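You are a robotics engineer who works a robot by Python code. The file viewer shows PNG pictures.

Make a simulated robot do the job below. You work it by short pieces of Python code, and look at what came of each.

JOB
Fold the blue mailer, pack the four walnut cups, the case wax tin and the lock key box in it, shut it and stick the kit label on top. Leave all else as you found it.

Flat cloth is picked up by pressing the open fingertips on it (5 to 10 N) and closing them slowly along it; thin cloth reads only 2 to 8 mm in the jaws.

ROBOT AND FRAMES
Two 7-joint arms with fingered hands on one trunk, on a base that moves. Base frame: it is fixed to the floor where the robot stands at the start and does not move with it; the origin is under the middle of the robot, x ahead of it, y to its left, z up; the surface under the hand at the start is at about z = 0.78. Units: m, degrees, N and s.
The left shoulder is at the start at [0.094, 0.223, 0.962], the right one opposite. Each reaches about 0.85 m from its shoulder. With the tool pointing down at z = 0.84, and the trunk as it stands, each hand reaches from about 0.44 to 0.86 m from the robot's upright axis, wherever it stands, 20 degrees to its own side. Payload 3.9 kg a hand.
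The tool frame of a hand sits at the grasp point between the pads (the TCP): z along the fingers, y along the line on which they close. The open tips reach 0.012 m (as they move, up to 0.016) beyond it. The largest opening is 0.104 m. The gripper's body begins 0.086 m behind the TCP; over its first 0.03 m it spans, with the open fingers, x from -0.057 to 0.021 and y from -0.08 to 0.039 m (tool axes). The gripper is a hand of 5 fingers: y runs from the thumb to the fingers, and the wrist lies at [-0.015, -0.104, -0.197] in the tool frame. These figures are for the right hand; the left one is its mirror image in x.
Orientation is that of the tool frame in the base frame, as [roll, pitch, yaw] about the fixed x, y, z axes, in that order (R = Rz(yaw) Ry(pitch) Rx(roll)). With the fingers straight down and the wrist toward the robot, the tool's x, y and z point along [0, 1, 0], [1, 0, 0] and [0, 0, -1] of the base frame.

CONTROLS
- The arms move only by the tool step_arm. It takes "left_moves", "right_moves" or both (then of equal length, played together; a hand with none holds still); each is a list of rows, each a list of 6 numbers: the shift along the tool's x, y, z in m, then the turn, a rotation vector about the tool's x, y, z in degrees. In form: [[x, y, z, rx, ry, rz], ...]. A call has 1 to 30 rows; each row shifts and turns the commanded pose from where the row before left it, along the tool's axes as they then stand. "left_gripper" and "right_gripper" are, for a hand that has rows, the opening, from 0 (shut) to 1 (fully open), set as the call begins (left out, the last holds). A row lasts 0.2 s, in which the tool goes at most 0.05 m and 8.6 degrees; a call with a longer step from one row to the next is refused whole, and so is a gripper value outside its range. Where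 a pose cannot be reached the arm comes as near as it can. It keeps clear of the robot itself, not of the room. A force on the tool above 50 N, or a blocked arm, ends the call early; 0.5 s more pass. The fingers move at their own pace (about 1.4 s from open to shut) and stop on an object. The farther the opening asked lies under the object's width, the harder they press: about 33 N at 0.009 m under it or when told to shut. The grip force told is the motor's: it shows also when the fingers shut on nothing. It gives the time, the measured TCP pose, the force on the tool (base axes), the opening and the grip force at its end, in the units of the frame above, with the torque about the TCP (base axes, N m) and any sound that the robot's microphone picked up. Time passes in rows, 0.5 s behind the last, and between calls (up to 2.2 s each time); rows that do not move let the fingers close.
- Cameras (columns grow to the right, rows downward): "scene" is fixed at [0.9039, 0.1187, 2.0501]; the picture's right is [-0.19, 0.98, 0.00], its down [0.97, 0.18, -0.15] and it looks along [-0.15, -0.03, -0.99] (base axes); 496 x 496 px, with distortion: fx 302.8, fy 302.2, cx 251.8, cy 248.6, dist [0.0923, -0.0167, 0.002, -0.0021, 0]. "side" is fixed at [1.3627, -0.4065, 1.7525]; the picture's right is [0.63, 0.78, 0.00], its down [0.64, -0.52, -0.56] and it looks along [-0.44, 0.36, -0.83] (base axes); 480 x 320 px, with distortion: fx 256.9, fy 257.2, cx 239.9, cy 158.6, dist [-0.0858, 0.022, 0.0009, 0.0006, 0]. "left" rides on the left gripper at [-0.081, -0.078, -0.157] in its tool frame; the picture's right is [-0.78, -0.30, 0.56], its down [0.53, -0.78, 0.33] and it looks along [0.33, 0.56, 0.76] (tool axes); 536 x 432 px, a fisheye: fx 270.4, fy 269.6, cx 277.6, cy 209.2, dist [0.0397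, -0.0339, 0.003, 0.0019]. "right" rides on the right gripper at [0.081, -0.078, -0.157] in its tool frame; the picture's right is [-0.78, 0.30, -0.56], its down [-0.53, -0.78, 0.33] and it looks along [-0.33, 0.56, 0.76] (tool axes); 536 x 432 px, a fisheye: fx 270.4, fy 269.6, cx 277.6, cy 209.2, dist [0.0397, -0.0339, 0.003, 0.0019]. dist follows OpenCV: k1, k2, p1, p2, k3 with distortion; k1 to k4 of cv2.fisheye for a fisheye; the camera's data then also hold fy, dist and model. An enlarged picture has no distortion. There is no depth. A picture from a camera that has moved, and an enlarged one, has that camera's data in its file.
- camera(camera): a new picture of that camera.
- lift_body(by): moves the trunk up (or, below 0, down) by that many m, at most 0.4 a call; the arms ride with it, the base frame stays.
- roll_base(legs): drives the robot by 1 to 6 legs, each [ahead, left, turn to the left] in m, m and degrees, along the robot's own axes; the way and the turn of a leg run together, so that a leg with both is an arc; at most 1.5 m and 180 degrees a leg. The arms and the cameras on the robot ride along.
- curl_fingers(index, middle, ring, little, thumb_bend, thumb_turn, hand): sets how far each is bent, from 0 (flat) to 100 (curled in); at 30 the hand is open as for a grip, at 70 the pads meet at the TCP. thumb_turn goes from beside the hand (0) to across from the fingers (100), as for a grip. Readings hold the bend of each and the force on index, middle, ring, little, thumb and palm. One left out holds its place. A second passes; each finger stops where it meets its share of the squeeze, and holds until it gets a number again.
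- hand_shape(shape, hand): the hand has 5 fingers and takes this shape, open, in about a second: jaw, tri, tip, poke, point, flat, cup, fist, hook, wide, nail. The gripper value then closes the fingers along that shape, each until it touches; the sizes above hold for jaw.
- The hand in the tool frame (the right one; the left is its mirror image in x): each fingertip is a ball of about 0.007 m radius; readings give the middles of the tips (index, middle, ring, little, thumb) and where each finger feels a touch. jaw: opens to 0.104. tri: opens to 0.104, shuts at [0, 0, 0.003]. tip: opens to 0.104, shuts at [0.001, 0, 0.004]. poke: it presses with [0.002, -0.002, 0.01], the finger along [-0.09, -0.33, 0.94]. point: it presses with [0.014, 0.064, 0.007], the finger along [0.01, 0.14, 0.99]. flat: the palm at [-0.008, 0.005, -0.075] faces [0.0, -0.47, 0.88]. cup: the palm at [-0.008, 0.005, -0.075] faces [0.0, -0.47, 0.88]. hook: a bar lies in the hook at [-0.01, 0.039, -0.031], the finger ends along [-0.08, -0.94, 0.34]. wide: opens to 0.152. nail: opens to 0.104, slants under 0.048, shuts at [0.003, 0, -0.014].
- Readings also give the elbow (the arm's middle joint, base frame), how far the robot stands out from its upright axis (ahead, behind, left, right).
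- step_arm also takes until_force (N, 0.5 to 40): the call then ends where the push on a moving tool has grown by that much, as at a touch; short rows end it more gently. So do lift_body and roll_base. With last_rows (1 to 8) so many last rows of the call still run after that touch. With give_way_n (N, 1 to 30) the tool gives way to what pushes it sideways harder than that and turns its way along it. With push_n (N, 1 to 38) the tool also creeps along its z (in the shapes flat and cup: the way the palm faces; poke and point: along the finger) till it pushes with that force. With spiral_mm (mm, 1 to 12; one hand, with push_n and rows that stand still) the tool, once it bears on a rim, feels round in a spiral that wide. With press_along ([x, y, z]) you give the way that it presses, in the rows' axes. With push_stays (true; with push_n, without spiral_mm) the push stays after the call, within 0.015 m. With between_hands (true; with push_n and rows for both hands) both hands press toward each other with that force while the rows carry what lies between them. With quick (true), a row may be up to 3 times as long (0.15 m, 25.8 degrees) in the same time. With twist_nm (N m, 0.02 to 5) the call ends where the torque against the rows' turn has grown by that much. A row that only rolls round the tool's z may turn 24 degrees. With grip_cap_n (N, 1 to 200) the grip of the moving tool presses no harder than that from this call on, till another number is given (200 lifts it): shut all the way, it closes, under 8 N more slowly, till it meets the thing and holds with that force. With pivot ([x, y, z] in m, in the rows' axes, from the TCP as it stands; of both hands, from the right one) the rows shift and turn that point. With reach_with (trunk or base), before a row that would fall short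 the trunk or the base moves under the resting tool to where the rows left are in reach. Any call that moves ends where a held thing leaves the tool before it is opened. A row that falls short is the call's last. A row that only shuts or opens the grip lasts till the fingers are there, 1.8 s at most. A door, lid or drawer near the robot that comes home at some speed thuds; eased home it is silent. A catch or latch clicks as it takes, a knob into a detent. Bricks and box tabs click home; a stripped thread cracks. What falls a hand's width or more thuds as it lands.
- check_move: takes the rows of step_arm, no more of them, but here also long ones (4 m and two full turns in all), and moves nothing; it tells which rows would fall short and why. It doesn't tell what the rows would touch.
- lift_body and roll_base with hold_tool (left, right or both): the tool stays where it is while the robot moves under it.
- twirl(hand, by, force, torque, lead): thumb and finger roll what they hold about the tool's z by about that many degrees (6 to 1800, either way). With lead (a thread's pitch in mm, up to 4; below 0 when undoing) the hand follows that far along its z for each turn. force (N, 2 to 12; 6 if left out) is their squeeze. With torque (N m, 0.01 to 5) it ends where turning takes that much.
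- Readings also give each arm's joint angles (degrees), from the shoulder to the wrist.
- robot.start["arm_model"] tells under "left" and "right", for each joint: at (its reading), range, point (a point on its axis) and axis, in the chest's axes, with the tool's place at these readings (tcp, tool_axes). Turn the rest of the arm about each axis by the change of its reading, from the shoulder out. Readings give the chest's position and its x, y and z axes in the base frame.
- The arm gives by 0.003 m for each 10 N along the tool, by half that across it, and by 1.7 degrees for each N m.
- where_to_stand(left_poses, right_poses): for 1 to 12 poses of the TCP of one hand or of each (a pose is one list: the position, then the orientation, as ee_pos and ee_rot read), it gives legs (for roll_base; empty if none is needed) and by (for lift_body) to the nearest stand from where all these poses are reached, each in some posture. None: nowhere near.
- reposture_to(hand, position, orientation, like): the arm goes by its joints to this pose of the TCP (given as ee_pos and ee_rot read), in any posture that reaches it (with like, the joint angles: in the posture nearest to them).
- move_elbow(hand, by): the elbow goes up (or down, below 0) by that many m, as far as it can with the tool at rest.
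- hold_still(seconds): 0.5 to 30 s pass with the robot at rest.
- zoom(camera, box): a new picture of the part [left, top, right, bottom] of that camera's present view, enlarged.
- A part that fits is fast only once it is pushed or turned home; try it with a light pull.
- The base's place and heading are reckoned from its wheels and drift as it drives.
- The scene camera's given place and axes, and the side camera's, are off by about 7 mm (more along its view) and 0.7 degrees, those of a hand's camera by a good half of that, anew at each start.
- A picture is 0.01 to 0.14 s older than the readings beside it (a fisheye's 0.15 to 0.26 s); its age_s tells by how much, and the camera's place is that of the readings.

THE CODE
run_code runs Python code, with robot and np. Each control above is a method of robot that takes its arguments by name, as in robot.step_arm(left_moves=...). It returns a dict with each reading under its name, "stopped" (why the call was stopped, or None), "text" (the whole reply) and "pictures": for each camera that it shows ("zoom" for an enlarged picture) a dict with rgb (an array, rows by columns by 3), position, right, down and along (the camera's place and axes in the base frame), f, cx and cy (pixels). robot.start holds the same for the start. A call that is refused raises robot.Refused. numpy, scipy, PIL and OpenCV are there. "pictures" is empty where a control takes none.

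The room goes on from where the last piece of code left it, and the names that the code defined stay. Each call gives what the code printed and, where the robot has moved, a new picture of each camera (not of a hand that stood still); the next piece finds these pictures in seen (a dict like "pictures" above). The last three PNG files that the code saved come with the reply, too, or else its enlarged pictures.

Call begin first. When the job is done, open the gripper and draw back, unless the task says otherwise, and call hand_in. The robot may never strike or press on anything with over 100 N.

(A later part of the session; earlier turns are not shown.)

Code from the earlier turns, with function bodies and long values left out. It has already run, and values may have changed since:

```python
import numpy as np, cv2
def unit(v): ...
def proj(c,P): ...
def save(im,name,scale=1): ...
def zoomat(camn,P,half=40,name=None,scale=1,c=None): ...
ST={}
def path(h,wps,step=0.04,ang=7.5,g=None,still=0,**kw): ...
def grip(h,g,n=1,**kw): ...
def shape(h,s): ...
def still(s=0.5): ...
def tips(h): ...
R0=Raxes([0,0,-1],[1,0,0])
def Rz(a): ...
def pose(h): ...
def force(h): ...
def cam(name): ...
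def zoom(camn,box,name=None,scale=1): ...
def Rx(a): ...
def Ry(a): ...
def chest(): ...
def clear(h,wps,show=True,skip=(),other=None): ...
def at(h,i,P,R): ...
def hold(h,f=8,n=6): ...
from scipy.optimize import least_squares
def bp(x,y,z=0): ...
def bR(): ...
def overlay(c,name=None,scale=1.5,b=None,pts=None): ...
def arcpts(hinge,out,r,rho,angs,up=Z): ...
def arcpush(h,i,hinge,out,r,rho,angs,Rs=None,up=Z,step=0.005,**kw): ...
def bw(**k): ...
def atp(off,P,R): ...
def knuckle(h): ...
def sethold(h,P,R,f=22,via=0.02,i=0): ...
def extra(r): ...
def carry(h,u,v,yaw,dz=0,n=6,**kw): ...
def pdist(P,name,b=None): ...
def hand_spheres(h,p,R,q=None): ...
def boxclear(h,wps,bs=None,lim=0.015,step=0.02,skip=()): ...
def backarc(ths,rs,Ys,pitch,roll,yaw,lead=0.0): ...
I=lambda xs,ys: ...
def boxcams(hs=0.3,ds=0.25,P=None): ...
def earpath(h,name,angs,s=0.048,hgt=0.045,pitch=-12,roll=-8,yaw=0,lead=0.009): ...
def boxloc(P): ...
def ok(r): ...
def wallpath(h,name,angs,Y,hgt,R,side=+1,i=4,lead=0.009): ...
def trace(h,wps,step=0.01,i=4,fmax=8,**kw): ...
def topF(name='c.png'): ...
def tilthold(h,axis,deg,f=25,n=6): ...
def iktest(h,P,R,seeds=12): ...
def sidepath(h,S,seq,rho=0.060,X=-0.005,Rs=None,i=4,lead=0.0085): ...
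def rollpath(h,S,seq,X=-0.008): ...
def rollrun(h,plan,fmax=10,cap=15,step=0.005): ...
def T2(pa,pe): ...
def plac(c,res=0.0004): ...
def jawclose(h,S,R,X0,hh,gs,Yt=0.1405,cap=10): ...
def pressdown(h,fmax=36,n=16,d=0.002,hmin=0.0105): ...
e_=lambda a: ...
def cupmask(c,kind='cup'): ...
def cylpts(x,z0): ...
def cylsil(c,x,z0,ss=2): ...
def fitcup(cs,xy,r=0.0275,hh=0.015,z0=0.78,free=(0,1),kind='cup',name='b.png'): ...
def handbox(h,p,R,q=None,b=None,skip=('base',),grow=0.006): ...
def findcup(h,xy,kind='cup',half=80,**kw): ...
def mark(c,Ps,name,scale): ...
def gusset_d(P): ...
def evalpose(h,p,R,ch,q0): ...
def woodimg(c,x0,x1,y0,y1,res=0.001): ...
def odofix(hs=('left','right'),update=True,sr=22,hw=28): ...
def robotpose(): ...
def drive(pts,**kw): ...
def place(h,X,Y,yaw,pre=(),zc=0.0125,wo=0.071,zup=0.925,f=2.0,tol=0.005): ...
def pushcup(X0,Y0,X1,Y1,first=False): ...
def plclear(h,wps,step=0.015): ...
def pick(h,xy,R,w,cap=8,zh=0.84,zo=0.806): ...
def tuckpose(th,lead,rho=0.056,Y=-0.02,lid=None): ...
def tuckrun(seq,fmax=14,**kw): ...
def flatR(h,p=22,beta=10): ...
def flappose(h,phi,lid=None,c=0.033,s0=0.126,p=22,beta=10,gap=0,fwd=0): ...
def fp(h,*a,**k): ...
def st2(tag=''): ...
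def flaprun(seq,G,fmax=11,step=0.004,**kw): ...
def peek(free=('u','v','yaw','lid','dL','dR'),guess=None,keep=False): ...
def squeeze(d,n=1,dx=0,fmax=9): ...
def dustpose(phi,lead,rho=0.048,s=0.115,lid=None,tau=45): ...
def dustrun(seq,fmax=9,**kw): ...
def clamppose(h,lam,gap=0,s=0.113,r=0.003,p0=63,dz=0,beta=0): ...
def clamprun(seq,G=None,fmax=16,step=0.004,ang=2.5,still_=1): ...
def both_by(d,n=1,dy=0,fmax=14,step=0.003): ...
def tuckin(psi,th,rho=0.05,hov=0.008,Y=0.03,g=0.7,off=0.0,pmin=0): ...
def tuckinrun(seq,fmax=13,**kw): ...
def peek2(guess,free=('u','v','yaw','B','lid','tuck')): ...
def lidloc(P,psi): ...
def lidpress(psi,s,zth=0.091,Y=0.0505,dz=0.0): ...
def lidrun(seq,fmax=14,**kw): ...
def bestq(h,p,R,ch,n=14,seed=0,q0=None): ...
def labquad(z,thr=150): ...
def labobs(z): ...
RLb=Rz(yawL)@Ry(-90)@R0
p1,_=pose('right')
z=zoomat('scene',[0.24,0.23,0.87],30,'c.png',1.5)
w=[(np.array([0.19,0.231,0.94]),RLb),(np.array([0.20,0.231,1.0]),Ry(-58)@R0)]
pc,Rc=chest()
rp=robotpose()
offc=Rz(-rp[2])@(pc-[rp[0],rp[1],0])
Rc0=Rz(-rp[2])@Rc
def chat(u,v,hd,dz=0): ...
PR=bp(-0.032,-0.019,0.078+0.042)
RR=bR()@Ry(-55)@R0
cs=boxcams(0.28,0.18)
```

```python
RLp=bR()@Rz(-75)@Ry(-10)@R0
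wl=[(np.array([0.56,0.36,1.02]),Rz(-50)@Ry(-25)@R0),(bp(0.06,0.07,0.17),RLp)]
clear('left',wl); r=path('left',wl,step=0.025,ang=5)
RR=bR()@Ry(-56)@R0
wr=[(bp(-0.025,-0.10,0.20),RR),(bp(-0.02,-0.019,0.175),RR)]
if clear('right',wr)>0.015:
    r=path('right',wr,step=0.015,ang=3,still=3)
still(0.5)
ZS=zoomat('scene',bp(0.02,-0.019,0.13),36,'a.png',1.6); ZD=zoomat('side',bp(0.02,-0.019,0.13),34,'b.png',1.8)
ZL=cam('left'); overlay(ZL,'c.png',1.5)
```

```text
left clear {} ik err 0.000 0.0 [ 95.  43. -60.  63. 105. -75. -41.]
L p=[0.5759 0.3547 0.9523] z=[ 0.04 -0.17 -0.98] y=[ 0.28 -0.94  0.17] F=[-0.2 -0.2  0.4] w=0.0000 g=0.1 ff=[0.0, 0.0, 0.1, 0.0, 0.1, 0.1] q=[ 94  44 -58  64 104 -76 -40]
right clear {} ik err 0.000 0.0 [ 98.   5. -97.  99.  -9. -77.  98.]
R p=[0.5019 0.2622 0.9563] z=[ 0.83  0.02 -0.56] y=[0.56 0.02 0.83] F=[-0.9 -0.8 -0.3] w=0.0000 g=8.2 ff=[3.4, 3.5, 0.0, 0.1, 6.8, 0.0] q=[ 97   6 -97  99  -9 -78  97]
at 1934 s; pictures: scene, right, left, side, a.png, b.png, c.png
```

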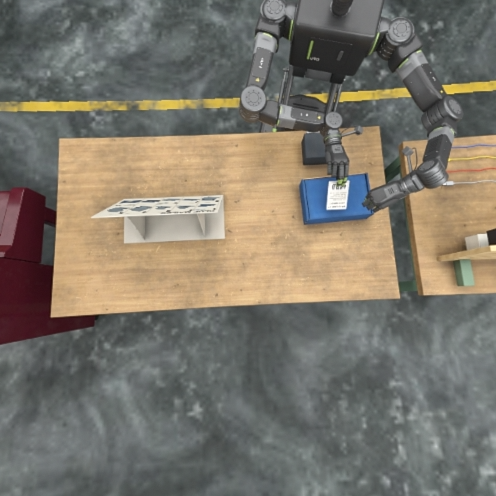

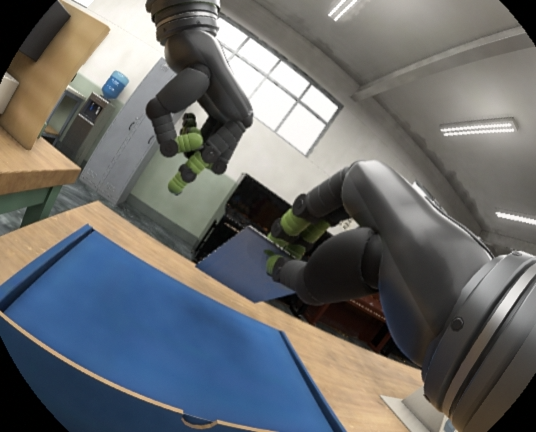

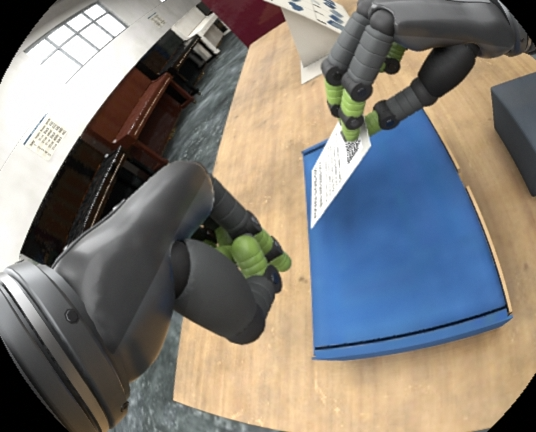

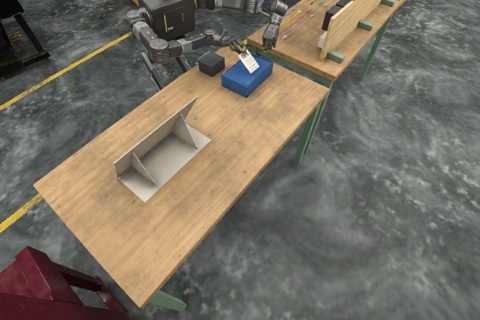

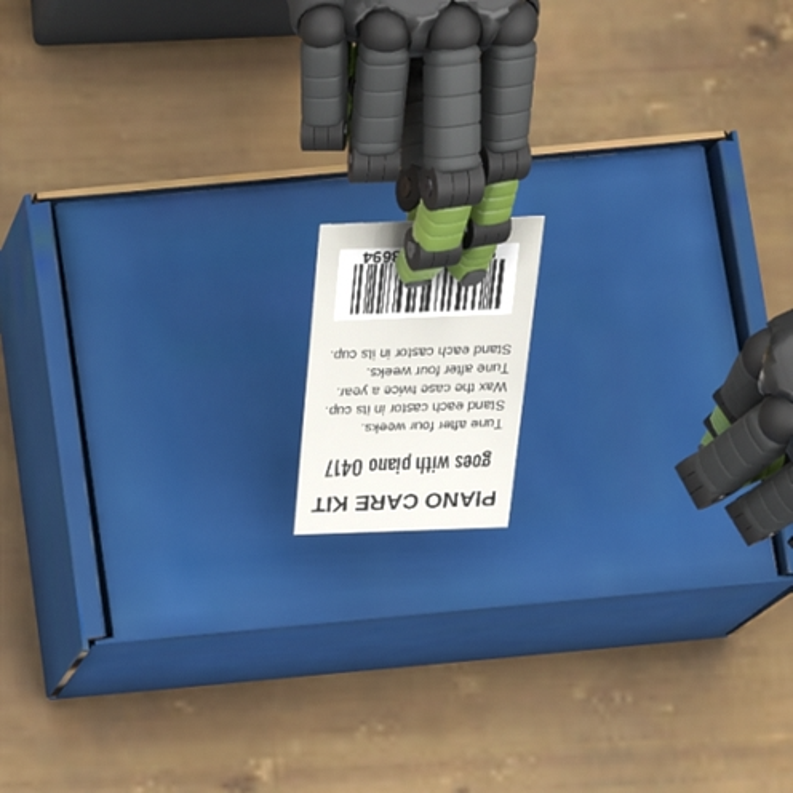

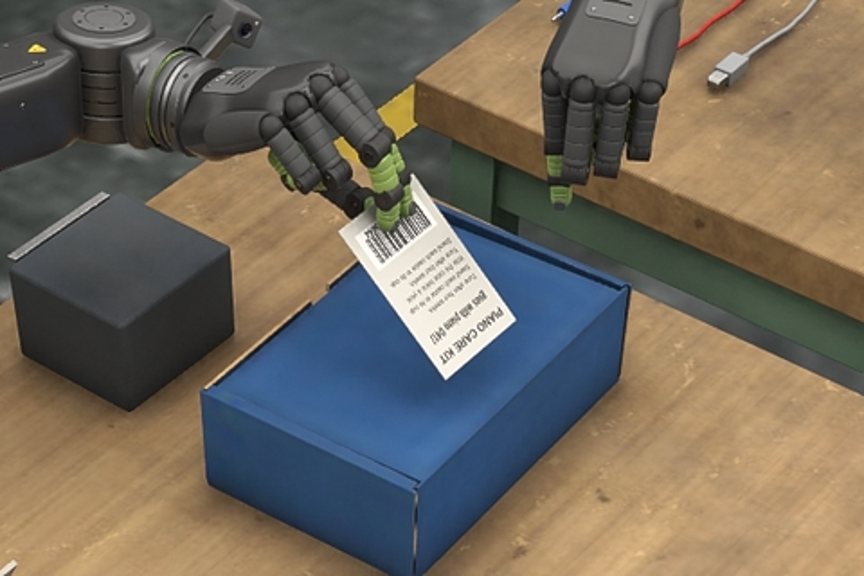

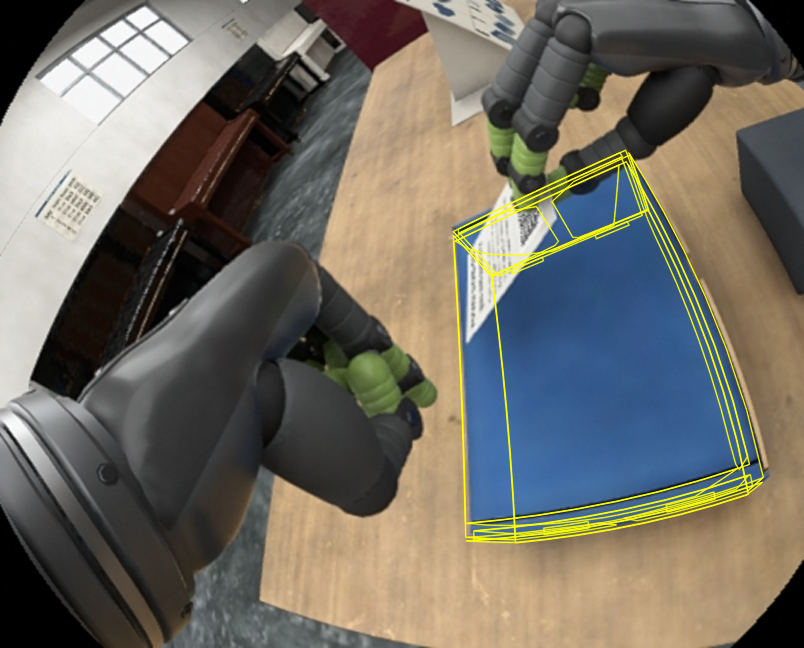

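```python
LW,LLn=0.0757,0.1135
LC=np.array([(-LLn/2,-LW/2,0),(-LLn/2,LW/2,0),(LLn/2,LW/2,0),(LLn/2,-LW/2,0)])
def labR(x): return bR()@Rz(x[3])@Ry(x[4])@Rx(x[5])
def labpts(x): return bp(*x[:3])+LC@labR(x).T
def edgepts(z,x,srch=10,n=14):
    g=cv2.GaussianBlur(z['rgb'].min(2).astype(np.float32),(0,0),0.8); Q=proj(z,labpts(x)); ctr=Q.mean(0); out=[]
    for i in range(4):
        a,b=Q[i],Q[(i+1)%4]; d=unit(b-a); nn=np.array([-d[1],d[0]]); nn*=np.sign(nn@(a-ctr))
        for t in np.linspace(0.06,0.94,n):
            s=np.arange(-srch,srch+0.01,0.25); P=a+(b-a)*t+s[:,None]*nn
            v=cv2.remap(g,P[None,:,0].astype(np.float32),P[None,:,1].astype(np.float32),cv2.INTER_LINEAR)[0]
            dv=v[:-8]-v[8:]; okk=np.array([v[j+8:j+20].max()<130 and v[max(0,j-6):j+1].min()>140 for j in range(len(dv))])
            dv=dv*okk; j=dv.argmax()
            if dv[j]>50: out.append((i,P[j+4]))
    return out
def labfit(zs,x0,free=range(6),its=(22,8,4)):
    x=np.array(x0,float); free=list(free); sc=np.array([.001,.001,.001,1,1,1])
    for sr in its:
        E=[edgepts(z,x,sr) for z in zs]
        def res(y):
            xx=x.copy(); xx[free]=y; out=[]
            for z,e in zip(zs,E):
                Q=proj(z,labpts(xx))
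                for i,p_ in e:
                    d=unit(Q[(i+1)%4]-Q[i]); out.append(d[0]*(p_-Q[i])[1]-d[1]*(p_-Q[i])[0])
            return np.array(out)
        s=least_squares(res,x[free],x_scale=sc[free],loss='soft_l1'); x[free]=s.x
    print('label ctr',x[:3].round(4),'yaw/tilt/roll',x[3:].round(1),'n',[len(e) for e in E],'med res %.2f'%np.median(abs(res(x[free]))))
    print(np.round([boxloc(p_) for p_ in labpts(x)],4).tolist())
    return x
xl=labfit([ZS,ZD],[0.016,-0.019,0.144,0,42,0])
pR,RRm=pose('right'); print('in tool',((labpts(xl)-pR)@RRm).round(4))
```

```text
label ctr [ 0.017  -0.0197  0.1436] yaw/tilt/roll [-2.3 38.7  3.7] n [48, 47] med res 0.23
[[-0.0303, -0.0556, 0.1772], [-0.0242, 0.0198, 0.181], [0.0643, 0.0163, 0.1101], [0.0583, -0.0591, 0.1063]]
in tool [[-0.0359 -0.0043 -0.0105]
 [ 0.0395  0.0022 -0.0079]
 [ 0.0365 -0.0067  0.1052]
 [-0.0389 -0.0132  0.1027]]
at 1934 s; pictures: none, as the robot has not moved
```

```python
Rlt=RRm.T@labR(xl); far_t=RRm.T@(labpts(xl)[2:].mean(0)-pR)
RR=bR()@Ry(39)@Rlt.T
FAR=np.array([0.0597,-0.019,0.0785])
def farpose(dz): return (bp(*(FAR+[0,0,dz]))-RR@far_t,RR)
print(boxloc(farpose(0)[0])); clear('right',[farpose(0.02),farpose(0),(farpose(0)[0]+[-0.013,0,-0.02],RR)])
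r=path('right',[farpose(0.022),farpose(0.006)],step=0.005,ang=2,still=3)
still(0.5)
def lablook(x0,half=36,zc=0.11,free=range(6)):
    zs=zoomat('scene',bp(0.0,-0.019,zc),half,'a.png',1.6); zd=zoomat('side',bp(0.0,-0.019,zc),34,'b.png',1.8)
    return labfit([zs,zd],x0,free)
xl=lablook([FAR[0]-0.044,-0.019,0.0785+0.006+0.0357,0,39,0])
save(zoom('left',[260,60,530,330]),'c.png',1.5)
```

```text
[-0.0202 -0.0204  0.1457]
right clear {'disp': (0.02, 'wrist')} ik err 0.000 0.0 [  94.    8. -102.  101.  -15.  -74.   99.]
R p=[0.499  0.2631 0.9315] z=[ 0.82  0.06 -0.57] y=[0.56 0.1  0.82] F=[-0.5 -0.2  0.4] w=0.0000 g=8.3 ff=[2.9, 3.5, 0.0, 0.1, 6.6, 0.1] q=[  97    8 -100  100  -12  -72   98]
label ctr [ 0.016  -0.0195  0.119 ] yaw/tilt/roll [-1.8 39.2 -0.4] n [48, 47] med res 0.08
[[-0.029, -0.0559, 0.1551], [-0.027, 0.0197, 0.1547], [0.061, 0.017, 0.0829], [0.059, -0.0586, 0.0834]]
at 1936 s; pictures: scene, right, side, a.png, b.png, c.png
```

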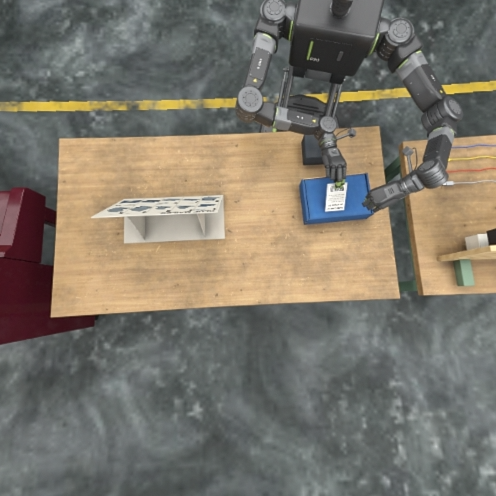

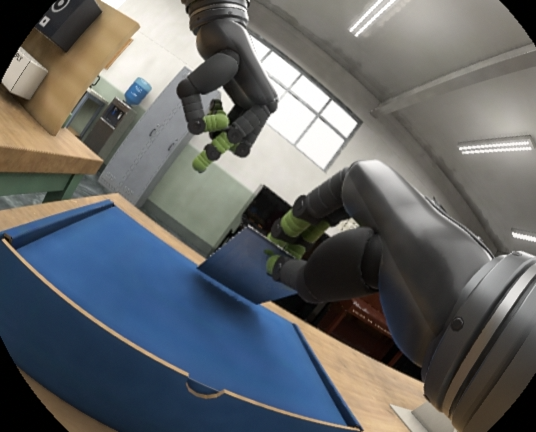

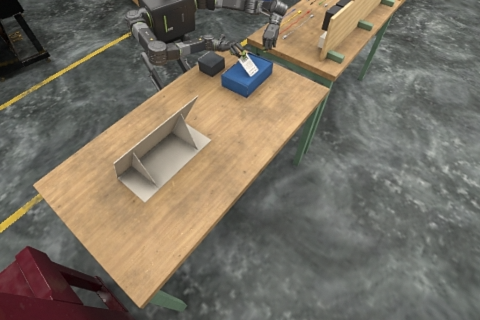

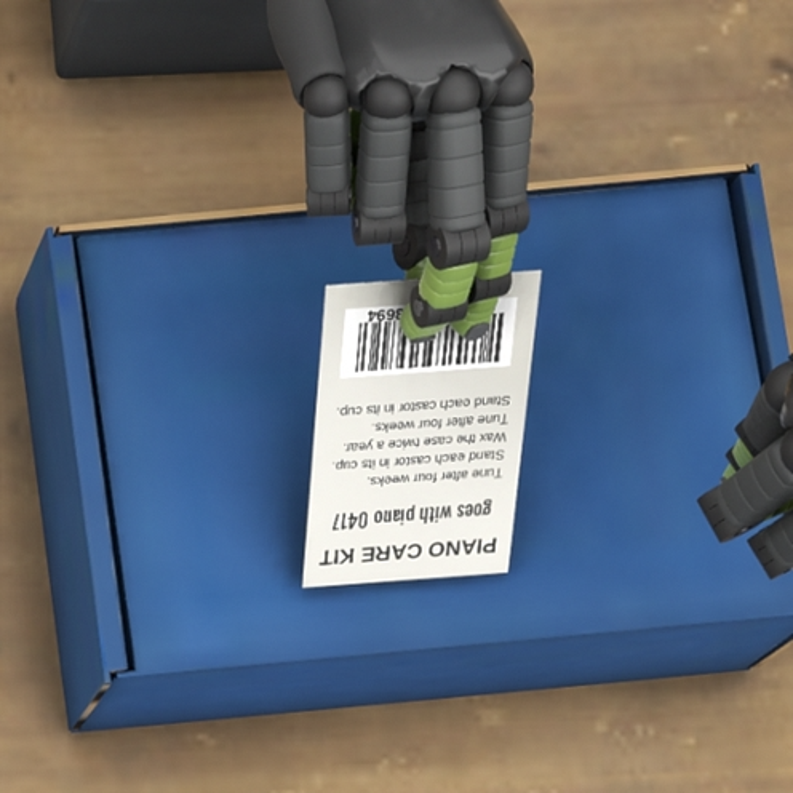

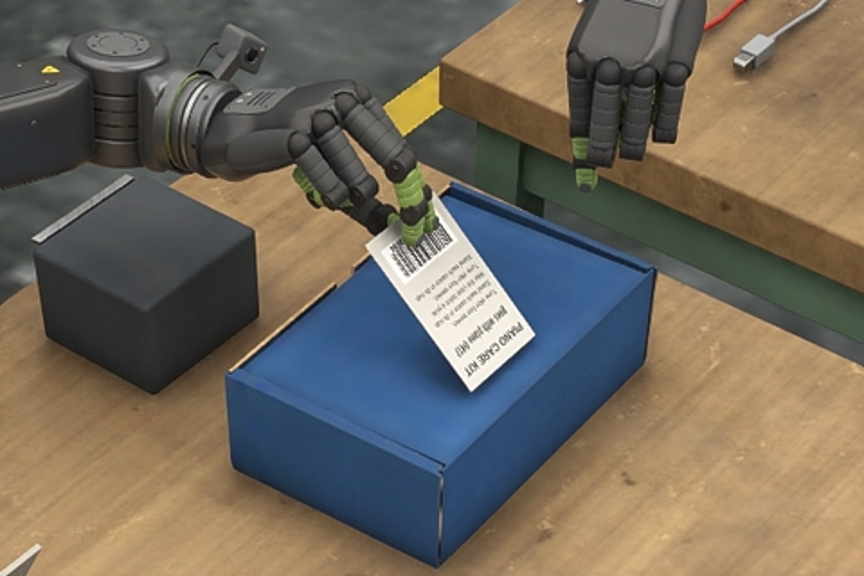

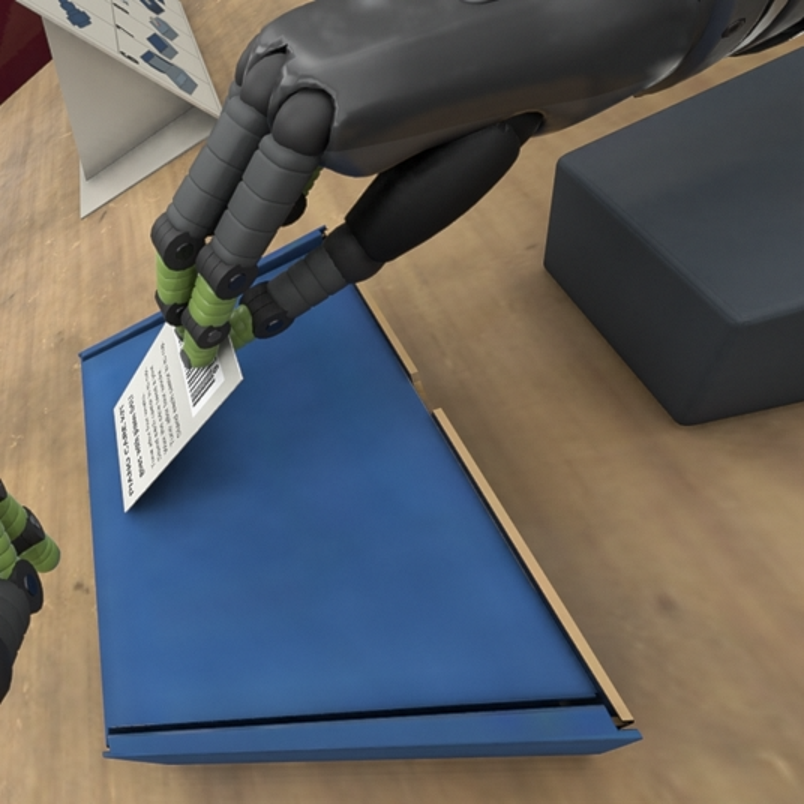

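```python
pR,RRm=pose('right'); far_t=RRm.T@(labpts(xl)[2:].mean(0)-pR); RR=Rz(1.3)@RR
r=path('right',[farpose(0.004)],step=0.003,ang=1.5,still=2,quiet=True)
r=path('right',[farpose(0.0)],step=0.002,ang=1.5,still=2,quiet=True); print(force('right'),ST['right_finger forces'])
pin_t=np.array([0,-0.001,0.003]); Fw=bp(*FAR); arm0=RR@(pin_t-far_t)
def arcpose(da): return (Fw+bR()@Ry(-da)@bR().T@arm0-RR@pin_t,RR)
for da in (3,6):
    r=path('right',[arcpose(da)],step=0.003,still=2,quiet=True); print(da,force('right').round(1),ST['right_finger forces'],r['stopped'])
still(0.5)
xl=lablook([FAR[0]-0.0476,-0.019,0.0785+0.031,0,33,0])
save(zoom('left',[260,60,530,330]),'c.png',1.5)
```

```text
[ 0.6169 -0.9484  0.1   ] [2.9, 3.7, 0.0, 0.0, 6.6, 0.0]
3 [-0.1 -0.8 -0.9] [3.1, 3.5, 0.1, 0.0, 6.4, 0.0] None
6 [ 1.7 -0.4  0.2] [3.1, 3.5, 0.0, 0.0, 6.5, 0.0] None
label ctr [ 0.0114 -0.0158  0.1102] yaw/tilt/roll [ 0.1 33.4  0.1] n [47, 47] med res 0.23
[[-0.0359, -0.0537, 0.1413], [-0.0359, 0.022, 0.1415], [0.0588, 0.0221, 0.079], [0.0588, -0.0536, 0.0788]]
at 1941 s; pictures: scene, right, side, a.png, b.png, c.png
```

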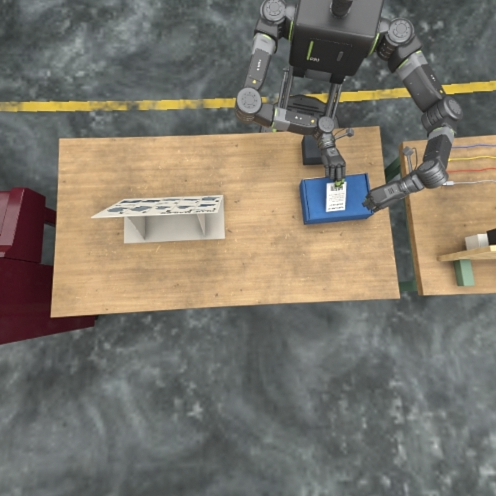

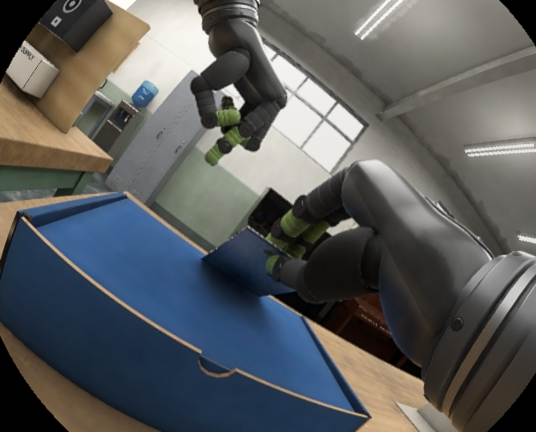

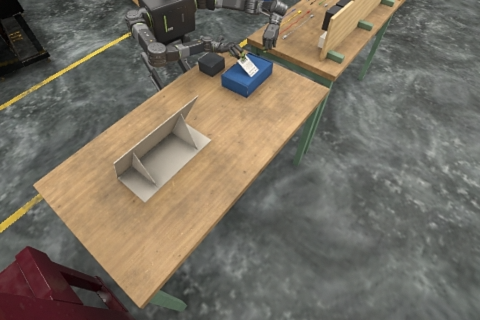

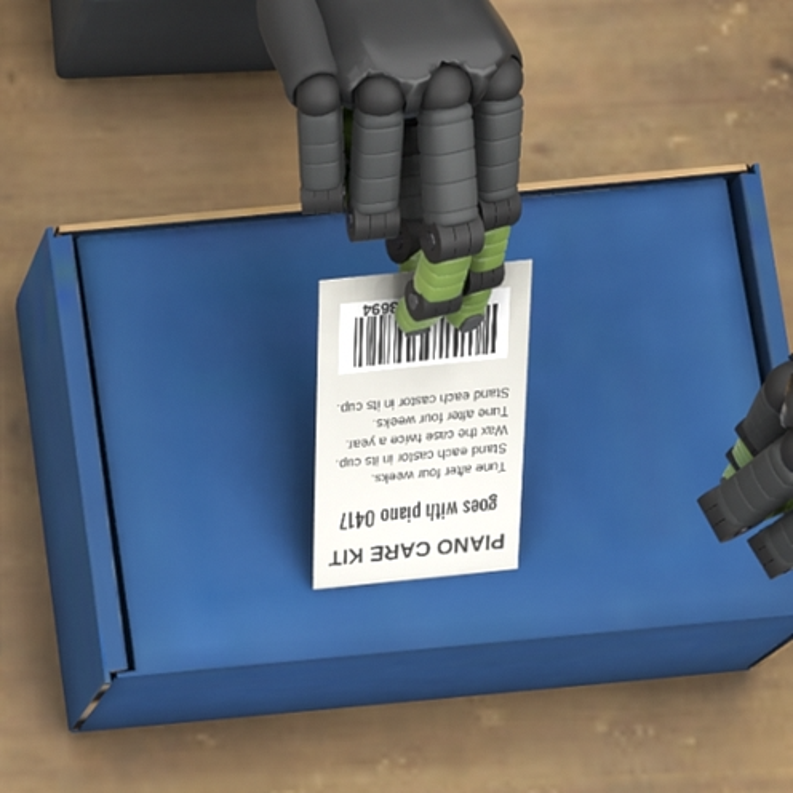

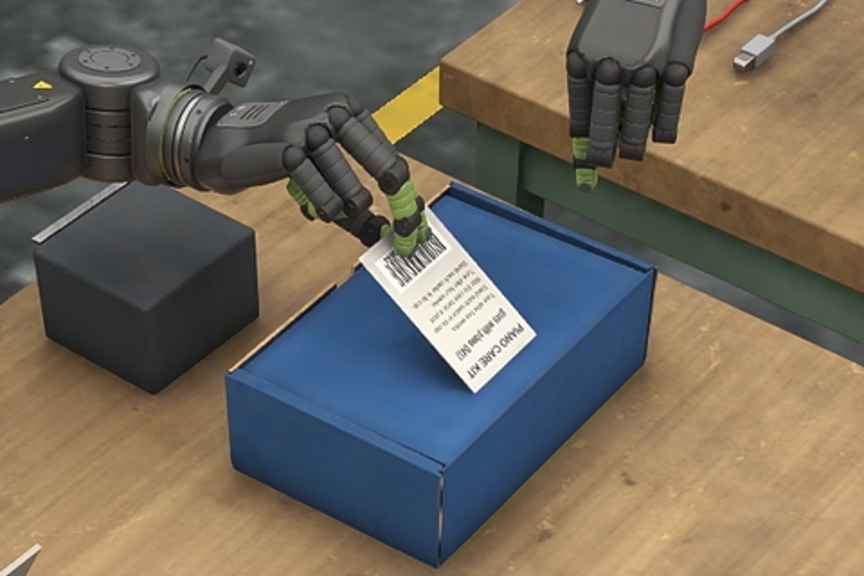

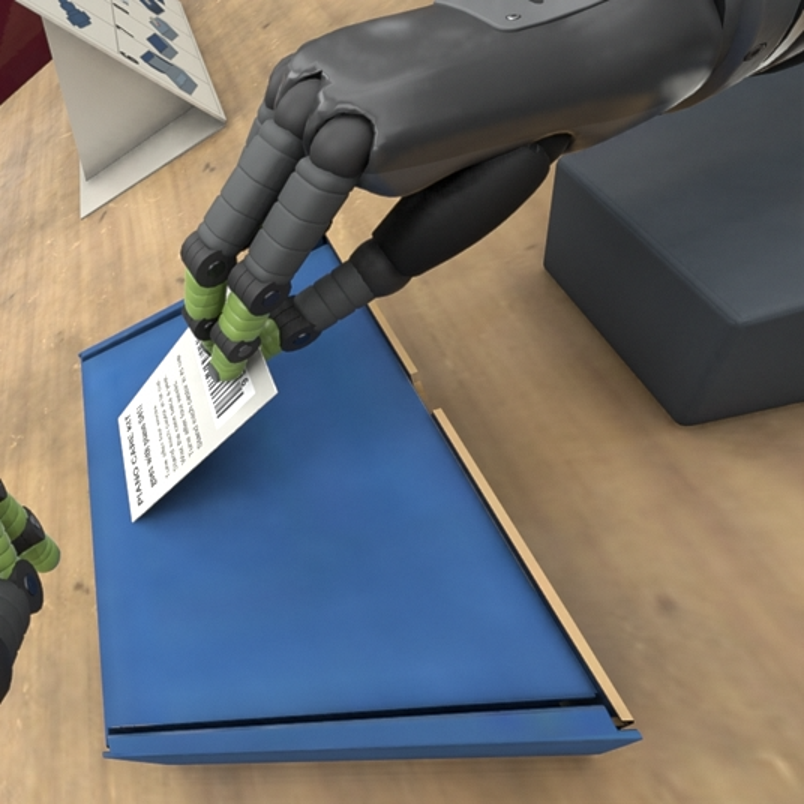

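```python
Fw=bp(FAR[0],FAR[1]-0.0015,FAR[2])
for da in (9,12,14):
    r=path('right',[arcpose(da)],step=0.003,still=2,quiet=True); print(da,force('right').round(1),ST['right_finger forces'],r['stopped'])
still(0.5)
xl=lablook([FAR[0]-0.052,-0.017,0.0785+0.0245,0,25.5,0])
zl=zoom('left',[260,60,530,330]); save(zl,'c.png',1.5)
zr=zoom('right',[170,170,400,400]); save(zr,'a.png',1.5)
clear('right',[arcpose(14),(arcpose(14)[0]+[-0.03,0,0],RR)])
```

```text
9 [-0.2 -1.1  0.3] [3.2, 3.4, 0.0, 0.0, 6.6, 0.1] None
12 [-0.1  0.1 -0.2] [3.3, 3.6, 0.0, 0.1, 6.7, 0.0] None
14 [-0.3  0.6  0.6] [3.5, 3.6, 0.0, 0.0, 6.8, 0.0] None
label ctr [ 0.0074 -0.0186  0.1025] yaw/tilt/roll [ 0.  24.9  0.9] n [47, 47] med res 0.13
[[-0.0443, -0.0565, 0.1259], [-0.0439, 0.0192, 0.127], [0.0591, 0.0193, 0.0792], [0.0586, -0.0564, 0.0781]]
right clear {'disp': (0.019, 'wrist')} ik err 0.000 0.0 [  93.   10. -102.  108.  -16.  -78.   99.]
at 1945 s; pictures: scene, right, side, b.png, c.png, a.png
```

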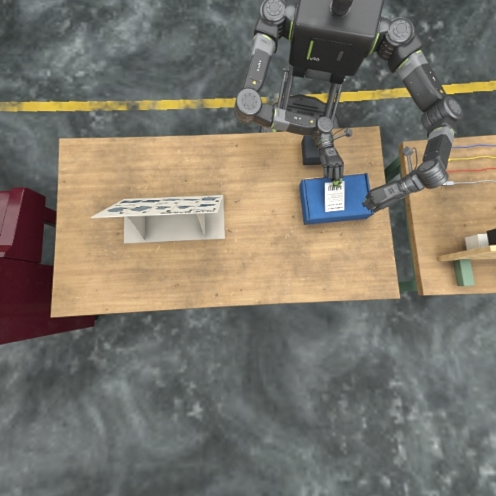

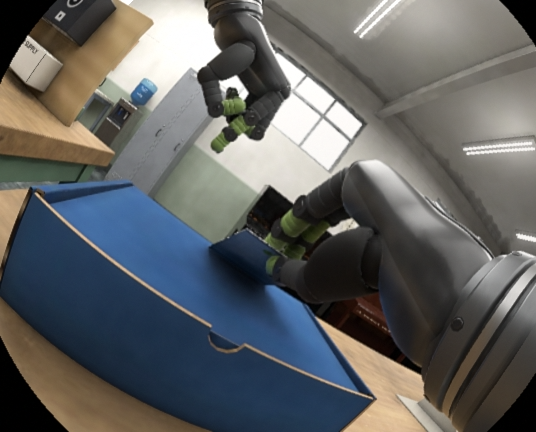

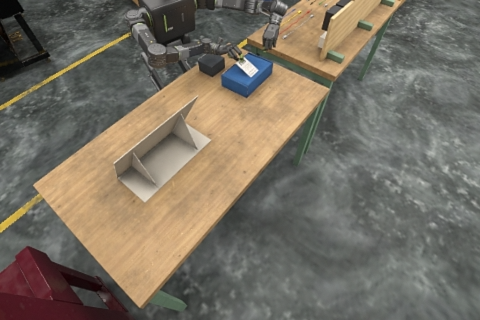

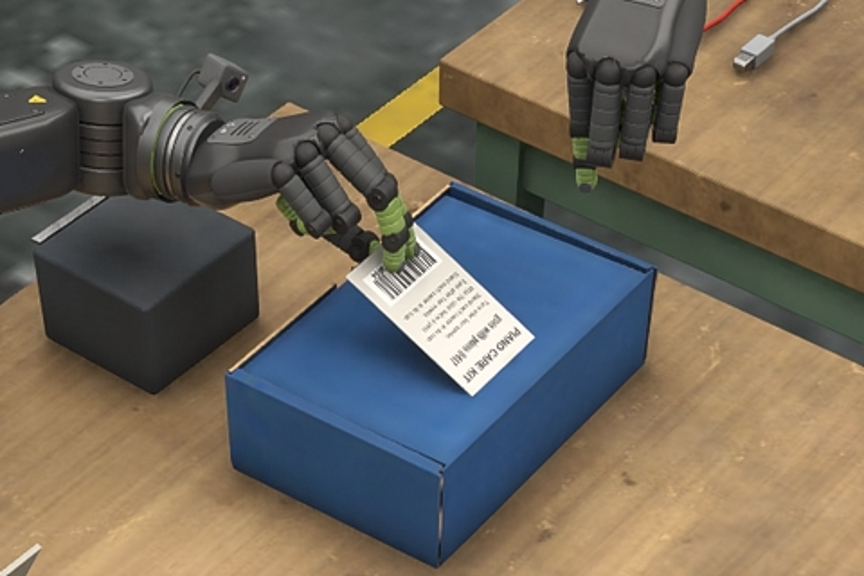

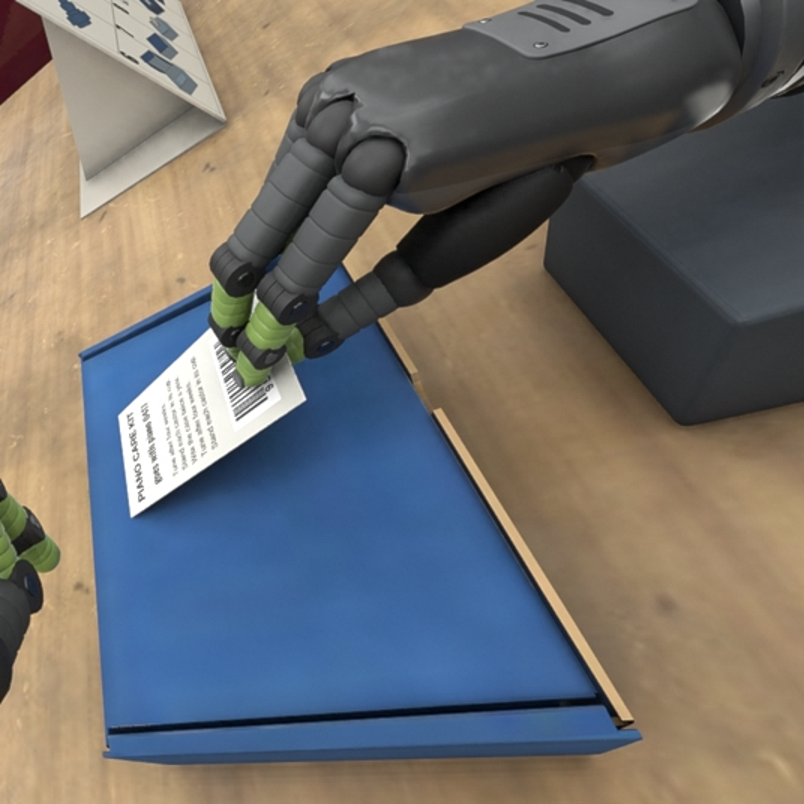

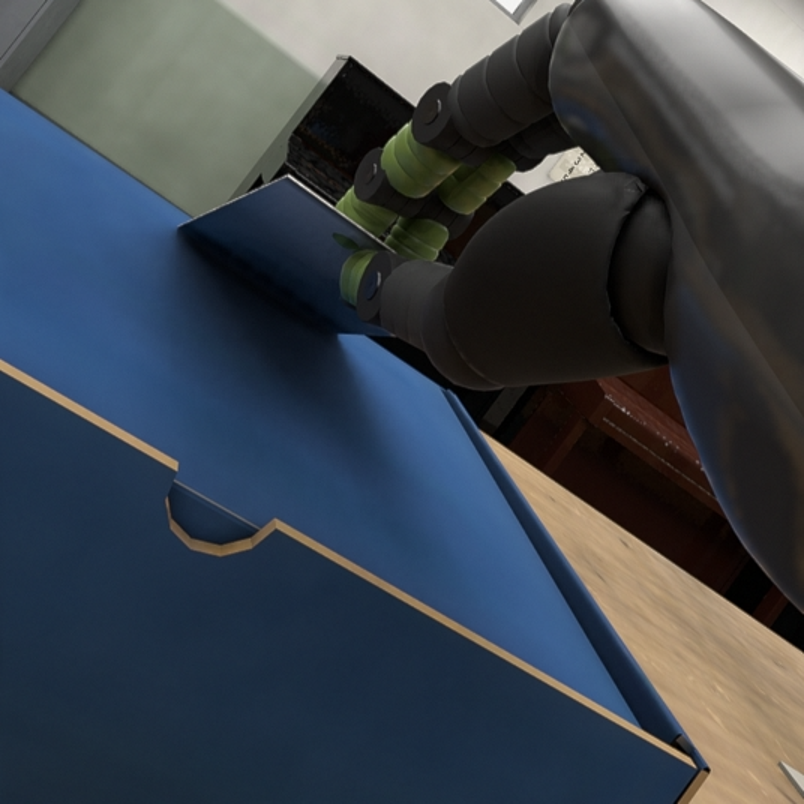

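```python
print(ST['left_fingertips'])
PT=np.array([0.0480,-0.0186,0.0905])
w=[at('left',0,bp(*(PT+[0.004,0.03,0.045])),RLp),at('left',0,bp(*(PT+[0,0,0.012])),RLp)]
if clear('left',w+[at('left',0,bp(*(PT-[0,0,0.006])),RLp)])>0.012:
    r=path('left',w,step=0.012,still=2)
    print(boxloc(tips('left')[0]))
    for dz in (0.006,0.003,0.001,-0.001,-0.002,-0.003,-0.004):
        r=path('left',[at('left',0,bp(*(PT+[0,0,dz])),RLp)],step=0.002,still=2,quiet=True)
        print(dz,boxloc(tips('left')[0]).round(4),force('left').round(1),ST['left_finger forces'])
        if ST['left_finger forces'][0]>0.6: break
still(0.5)
xl=lablook(xl); save(cam('left'),'c.png',1.5)
```

```text
[[-0.0027, -0.0009, 0.0038], [0.0087, -0.003, -0.0466], [0.0258, -0.0071, -0.0548], [0.0368, -0.0089, -0.0618], [-0.0068, -0.0031, -0.0411]]
left clear {} ik err 0.000 0.0 [ 87.  36. -62.  67.  98. -64. -35.]
L p=[0.5736 0.2681 0.8886] z=[ 0.05 -0.16 -0.99] y=[ 0.29 -0.94  0.17] F=[ 0.  -0.4  0. ] w=0.0000 g=0.1 ff=[0.0, 0.0, 0.0, 0.0, 0.1, 0.1] q=[ 89  36 -62  67  98 -65 -34]
[ 0.0501 -0.0169  0.1032]
0.006 [ 0.0472 -0.0196  0.0964] [-0.1 -0.9 -0.2] [0.0, 0.1, 0.0, 0.0, 0.0, 0.1]
0.003 [ 0.0468 -0.0195  0.0935] [0.5 0.4 0.4] [0.0, 0.0, 0.1, 0.0, 0.0, 0.1]
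0.001 [ 0.0479 -0.0178  0.091 ] [ 1.  -0.4  0. ] [0.2, 0.0, 0.1, 0.1, 0.0, 0.0]
-0.001 [ 0.0505 -0.0213  0.0916] [-0.3  0.3  1.3] [2.1, 0.1, 0.0, 0.1, 0.0, 0.1]
label ctr [ 0.007  -0.0186  0.1025] yaw/tilt/roll [ 0.  25.   0.8] n [31, 41] med res 0.19
[[-0.0446, -0.0564, 0.1261], [-0.0442, 0.0192, 0.127], [0.0586, 0.0193, 0.079], [0.0582, -0.0564, 0.0781]]
at 1952 s; pictures: scene, left, side, a.png, b.png, c.png
```

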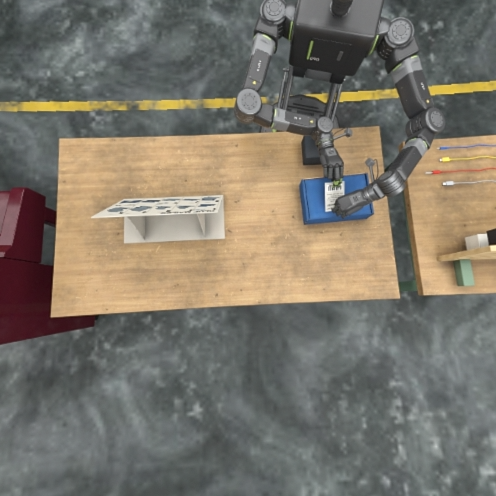

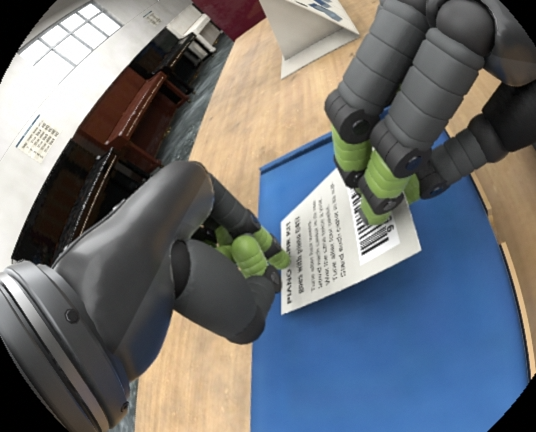

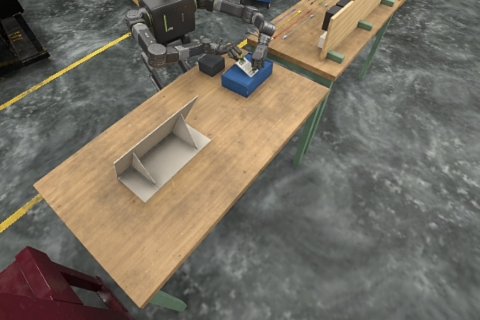

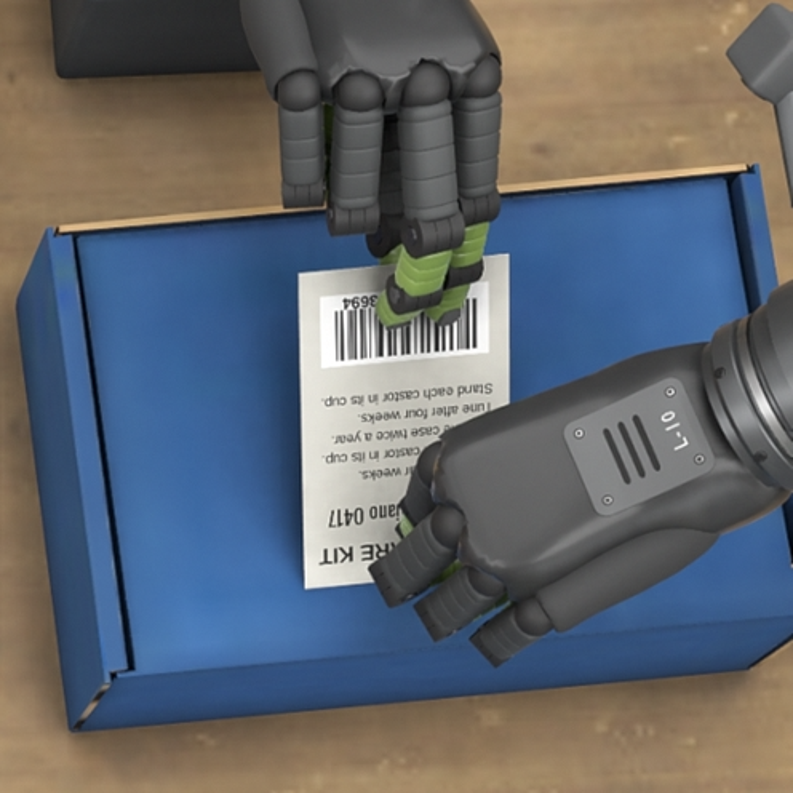

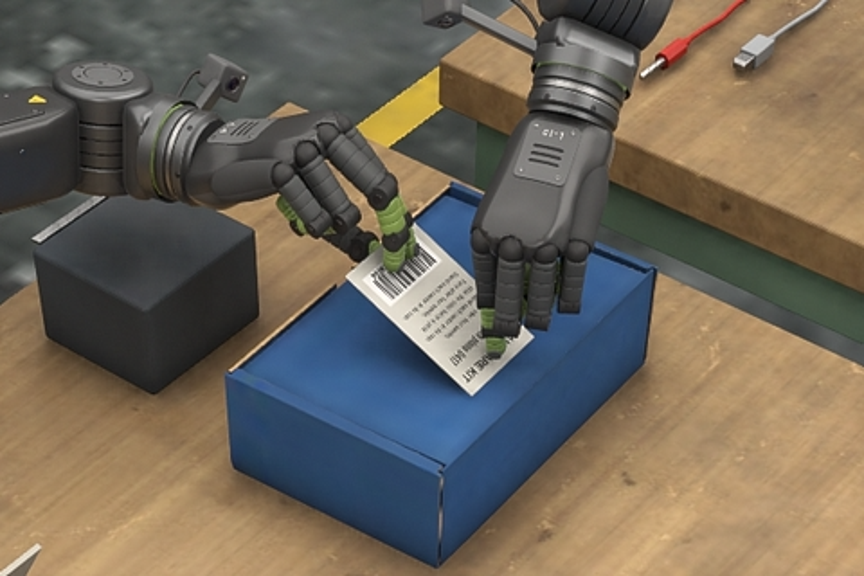

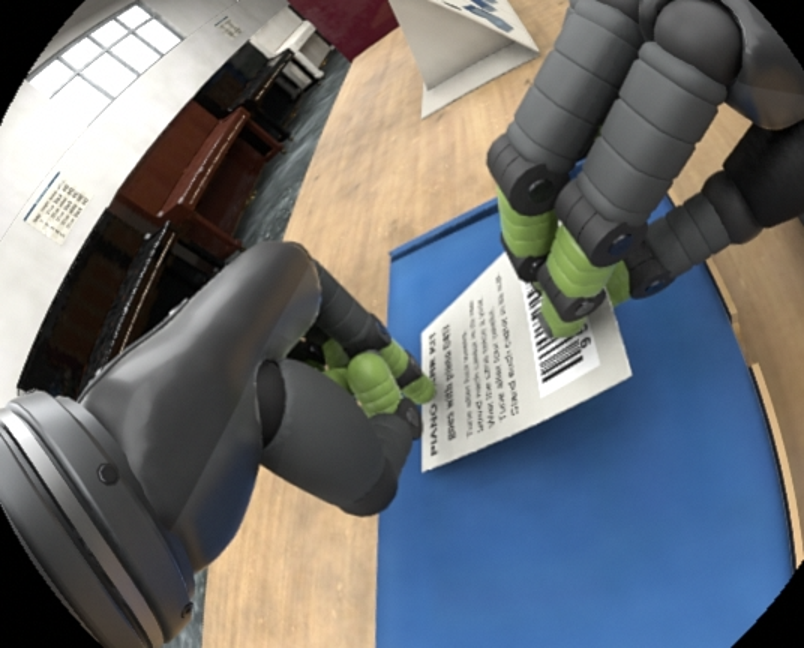

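```python
r=hold('left',2.5,5); print(boxloc(tips('left')[0]).round(4),ST['left_finger forces'])
r=grip('right',0.12,5); print(r['stopped'],ST['right_fingertips'],ST['right_finger forces'],ST['left_finger forces'],ST.get('left_still pressing with'))
still(0.6); print(boxloc(tips('left')[0]).round(4),ST['left_finger forces'])
xl=lablook(xl+np.array([-0.001,0,-0.002,0,-3,0])); save(cam('left'),'c.png',1.5)
```

```text
L p=[0.5735 0.2653 0.8742] z=[ 0.05 -0.16 -0.99] y=[ 0.29 -0.94  0.17] F=[ 1.7 -0.8  1.6] w=0.0000 g=0.0 ff=[2.7, 0.0, 0.0, 0.0, 0.0, 0.1] q=[ 88  36 -62  67  98 -64 -35]
[ 0.0508 -0.0207  0.0893] [2.7, 0.0, 0.0, 0.0, 0.0, 0.1]
R p=[0.4848 0.2629 0.9062] z=[ 0.82  0.08 -0.57] y=[0.56 0.12 0.82] F=[-0.8 -0.   0.4] w=0.0133 g=0.1 ff=[0.0, 0.0, 0.0, 0.0, 0.3, 0.1] q=[  94    9 -102  102  -15  -73   99]
None [[0.0095, 0.0122, 0.0038], [-0.009, 0.013, 0.0033], [-0.0246, -0.0067, -0.0546], [-0.0362, -0.0077, -0.0623], [-0.0008, -0.0153, 0.0037]] [0.0, 0.0, 0.0, 0.0, 0.3, 0.1] [2.6, 0.1, 0.0, 0.0, 0.0, 0.1] 2.5
[ 0.0502 -0.0228  0.0884] [2.2, 0.1, 0.0, 0.1, 0.1, 0.0]
label ctr [ 0.004  -0.0183  0.0997] yaw/tilt/roll [ 0.2 22.1  1. ] n [30, 37] med res 0.19
[[-0.0487, -0.0563, 0.1204], [-0.0484, 0.0194, 0.1216], [0.0567, 0.0197, 0.079], [0.0565, -0.056, 0.0778]]
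at 1956 s; pictures: scene, right, side, a.png, b.png, c.png
```

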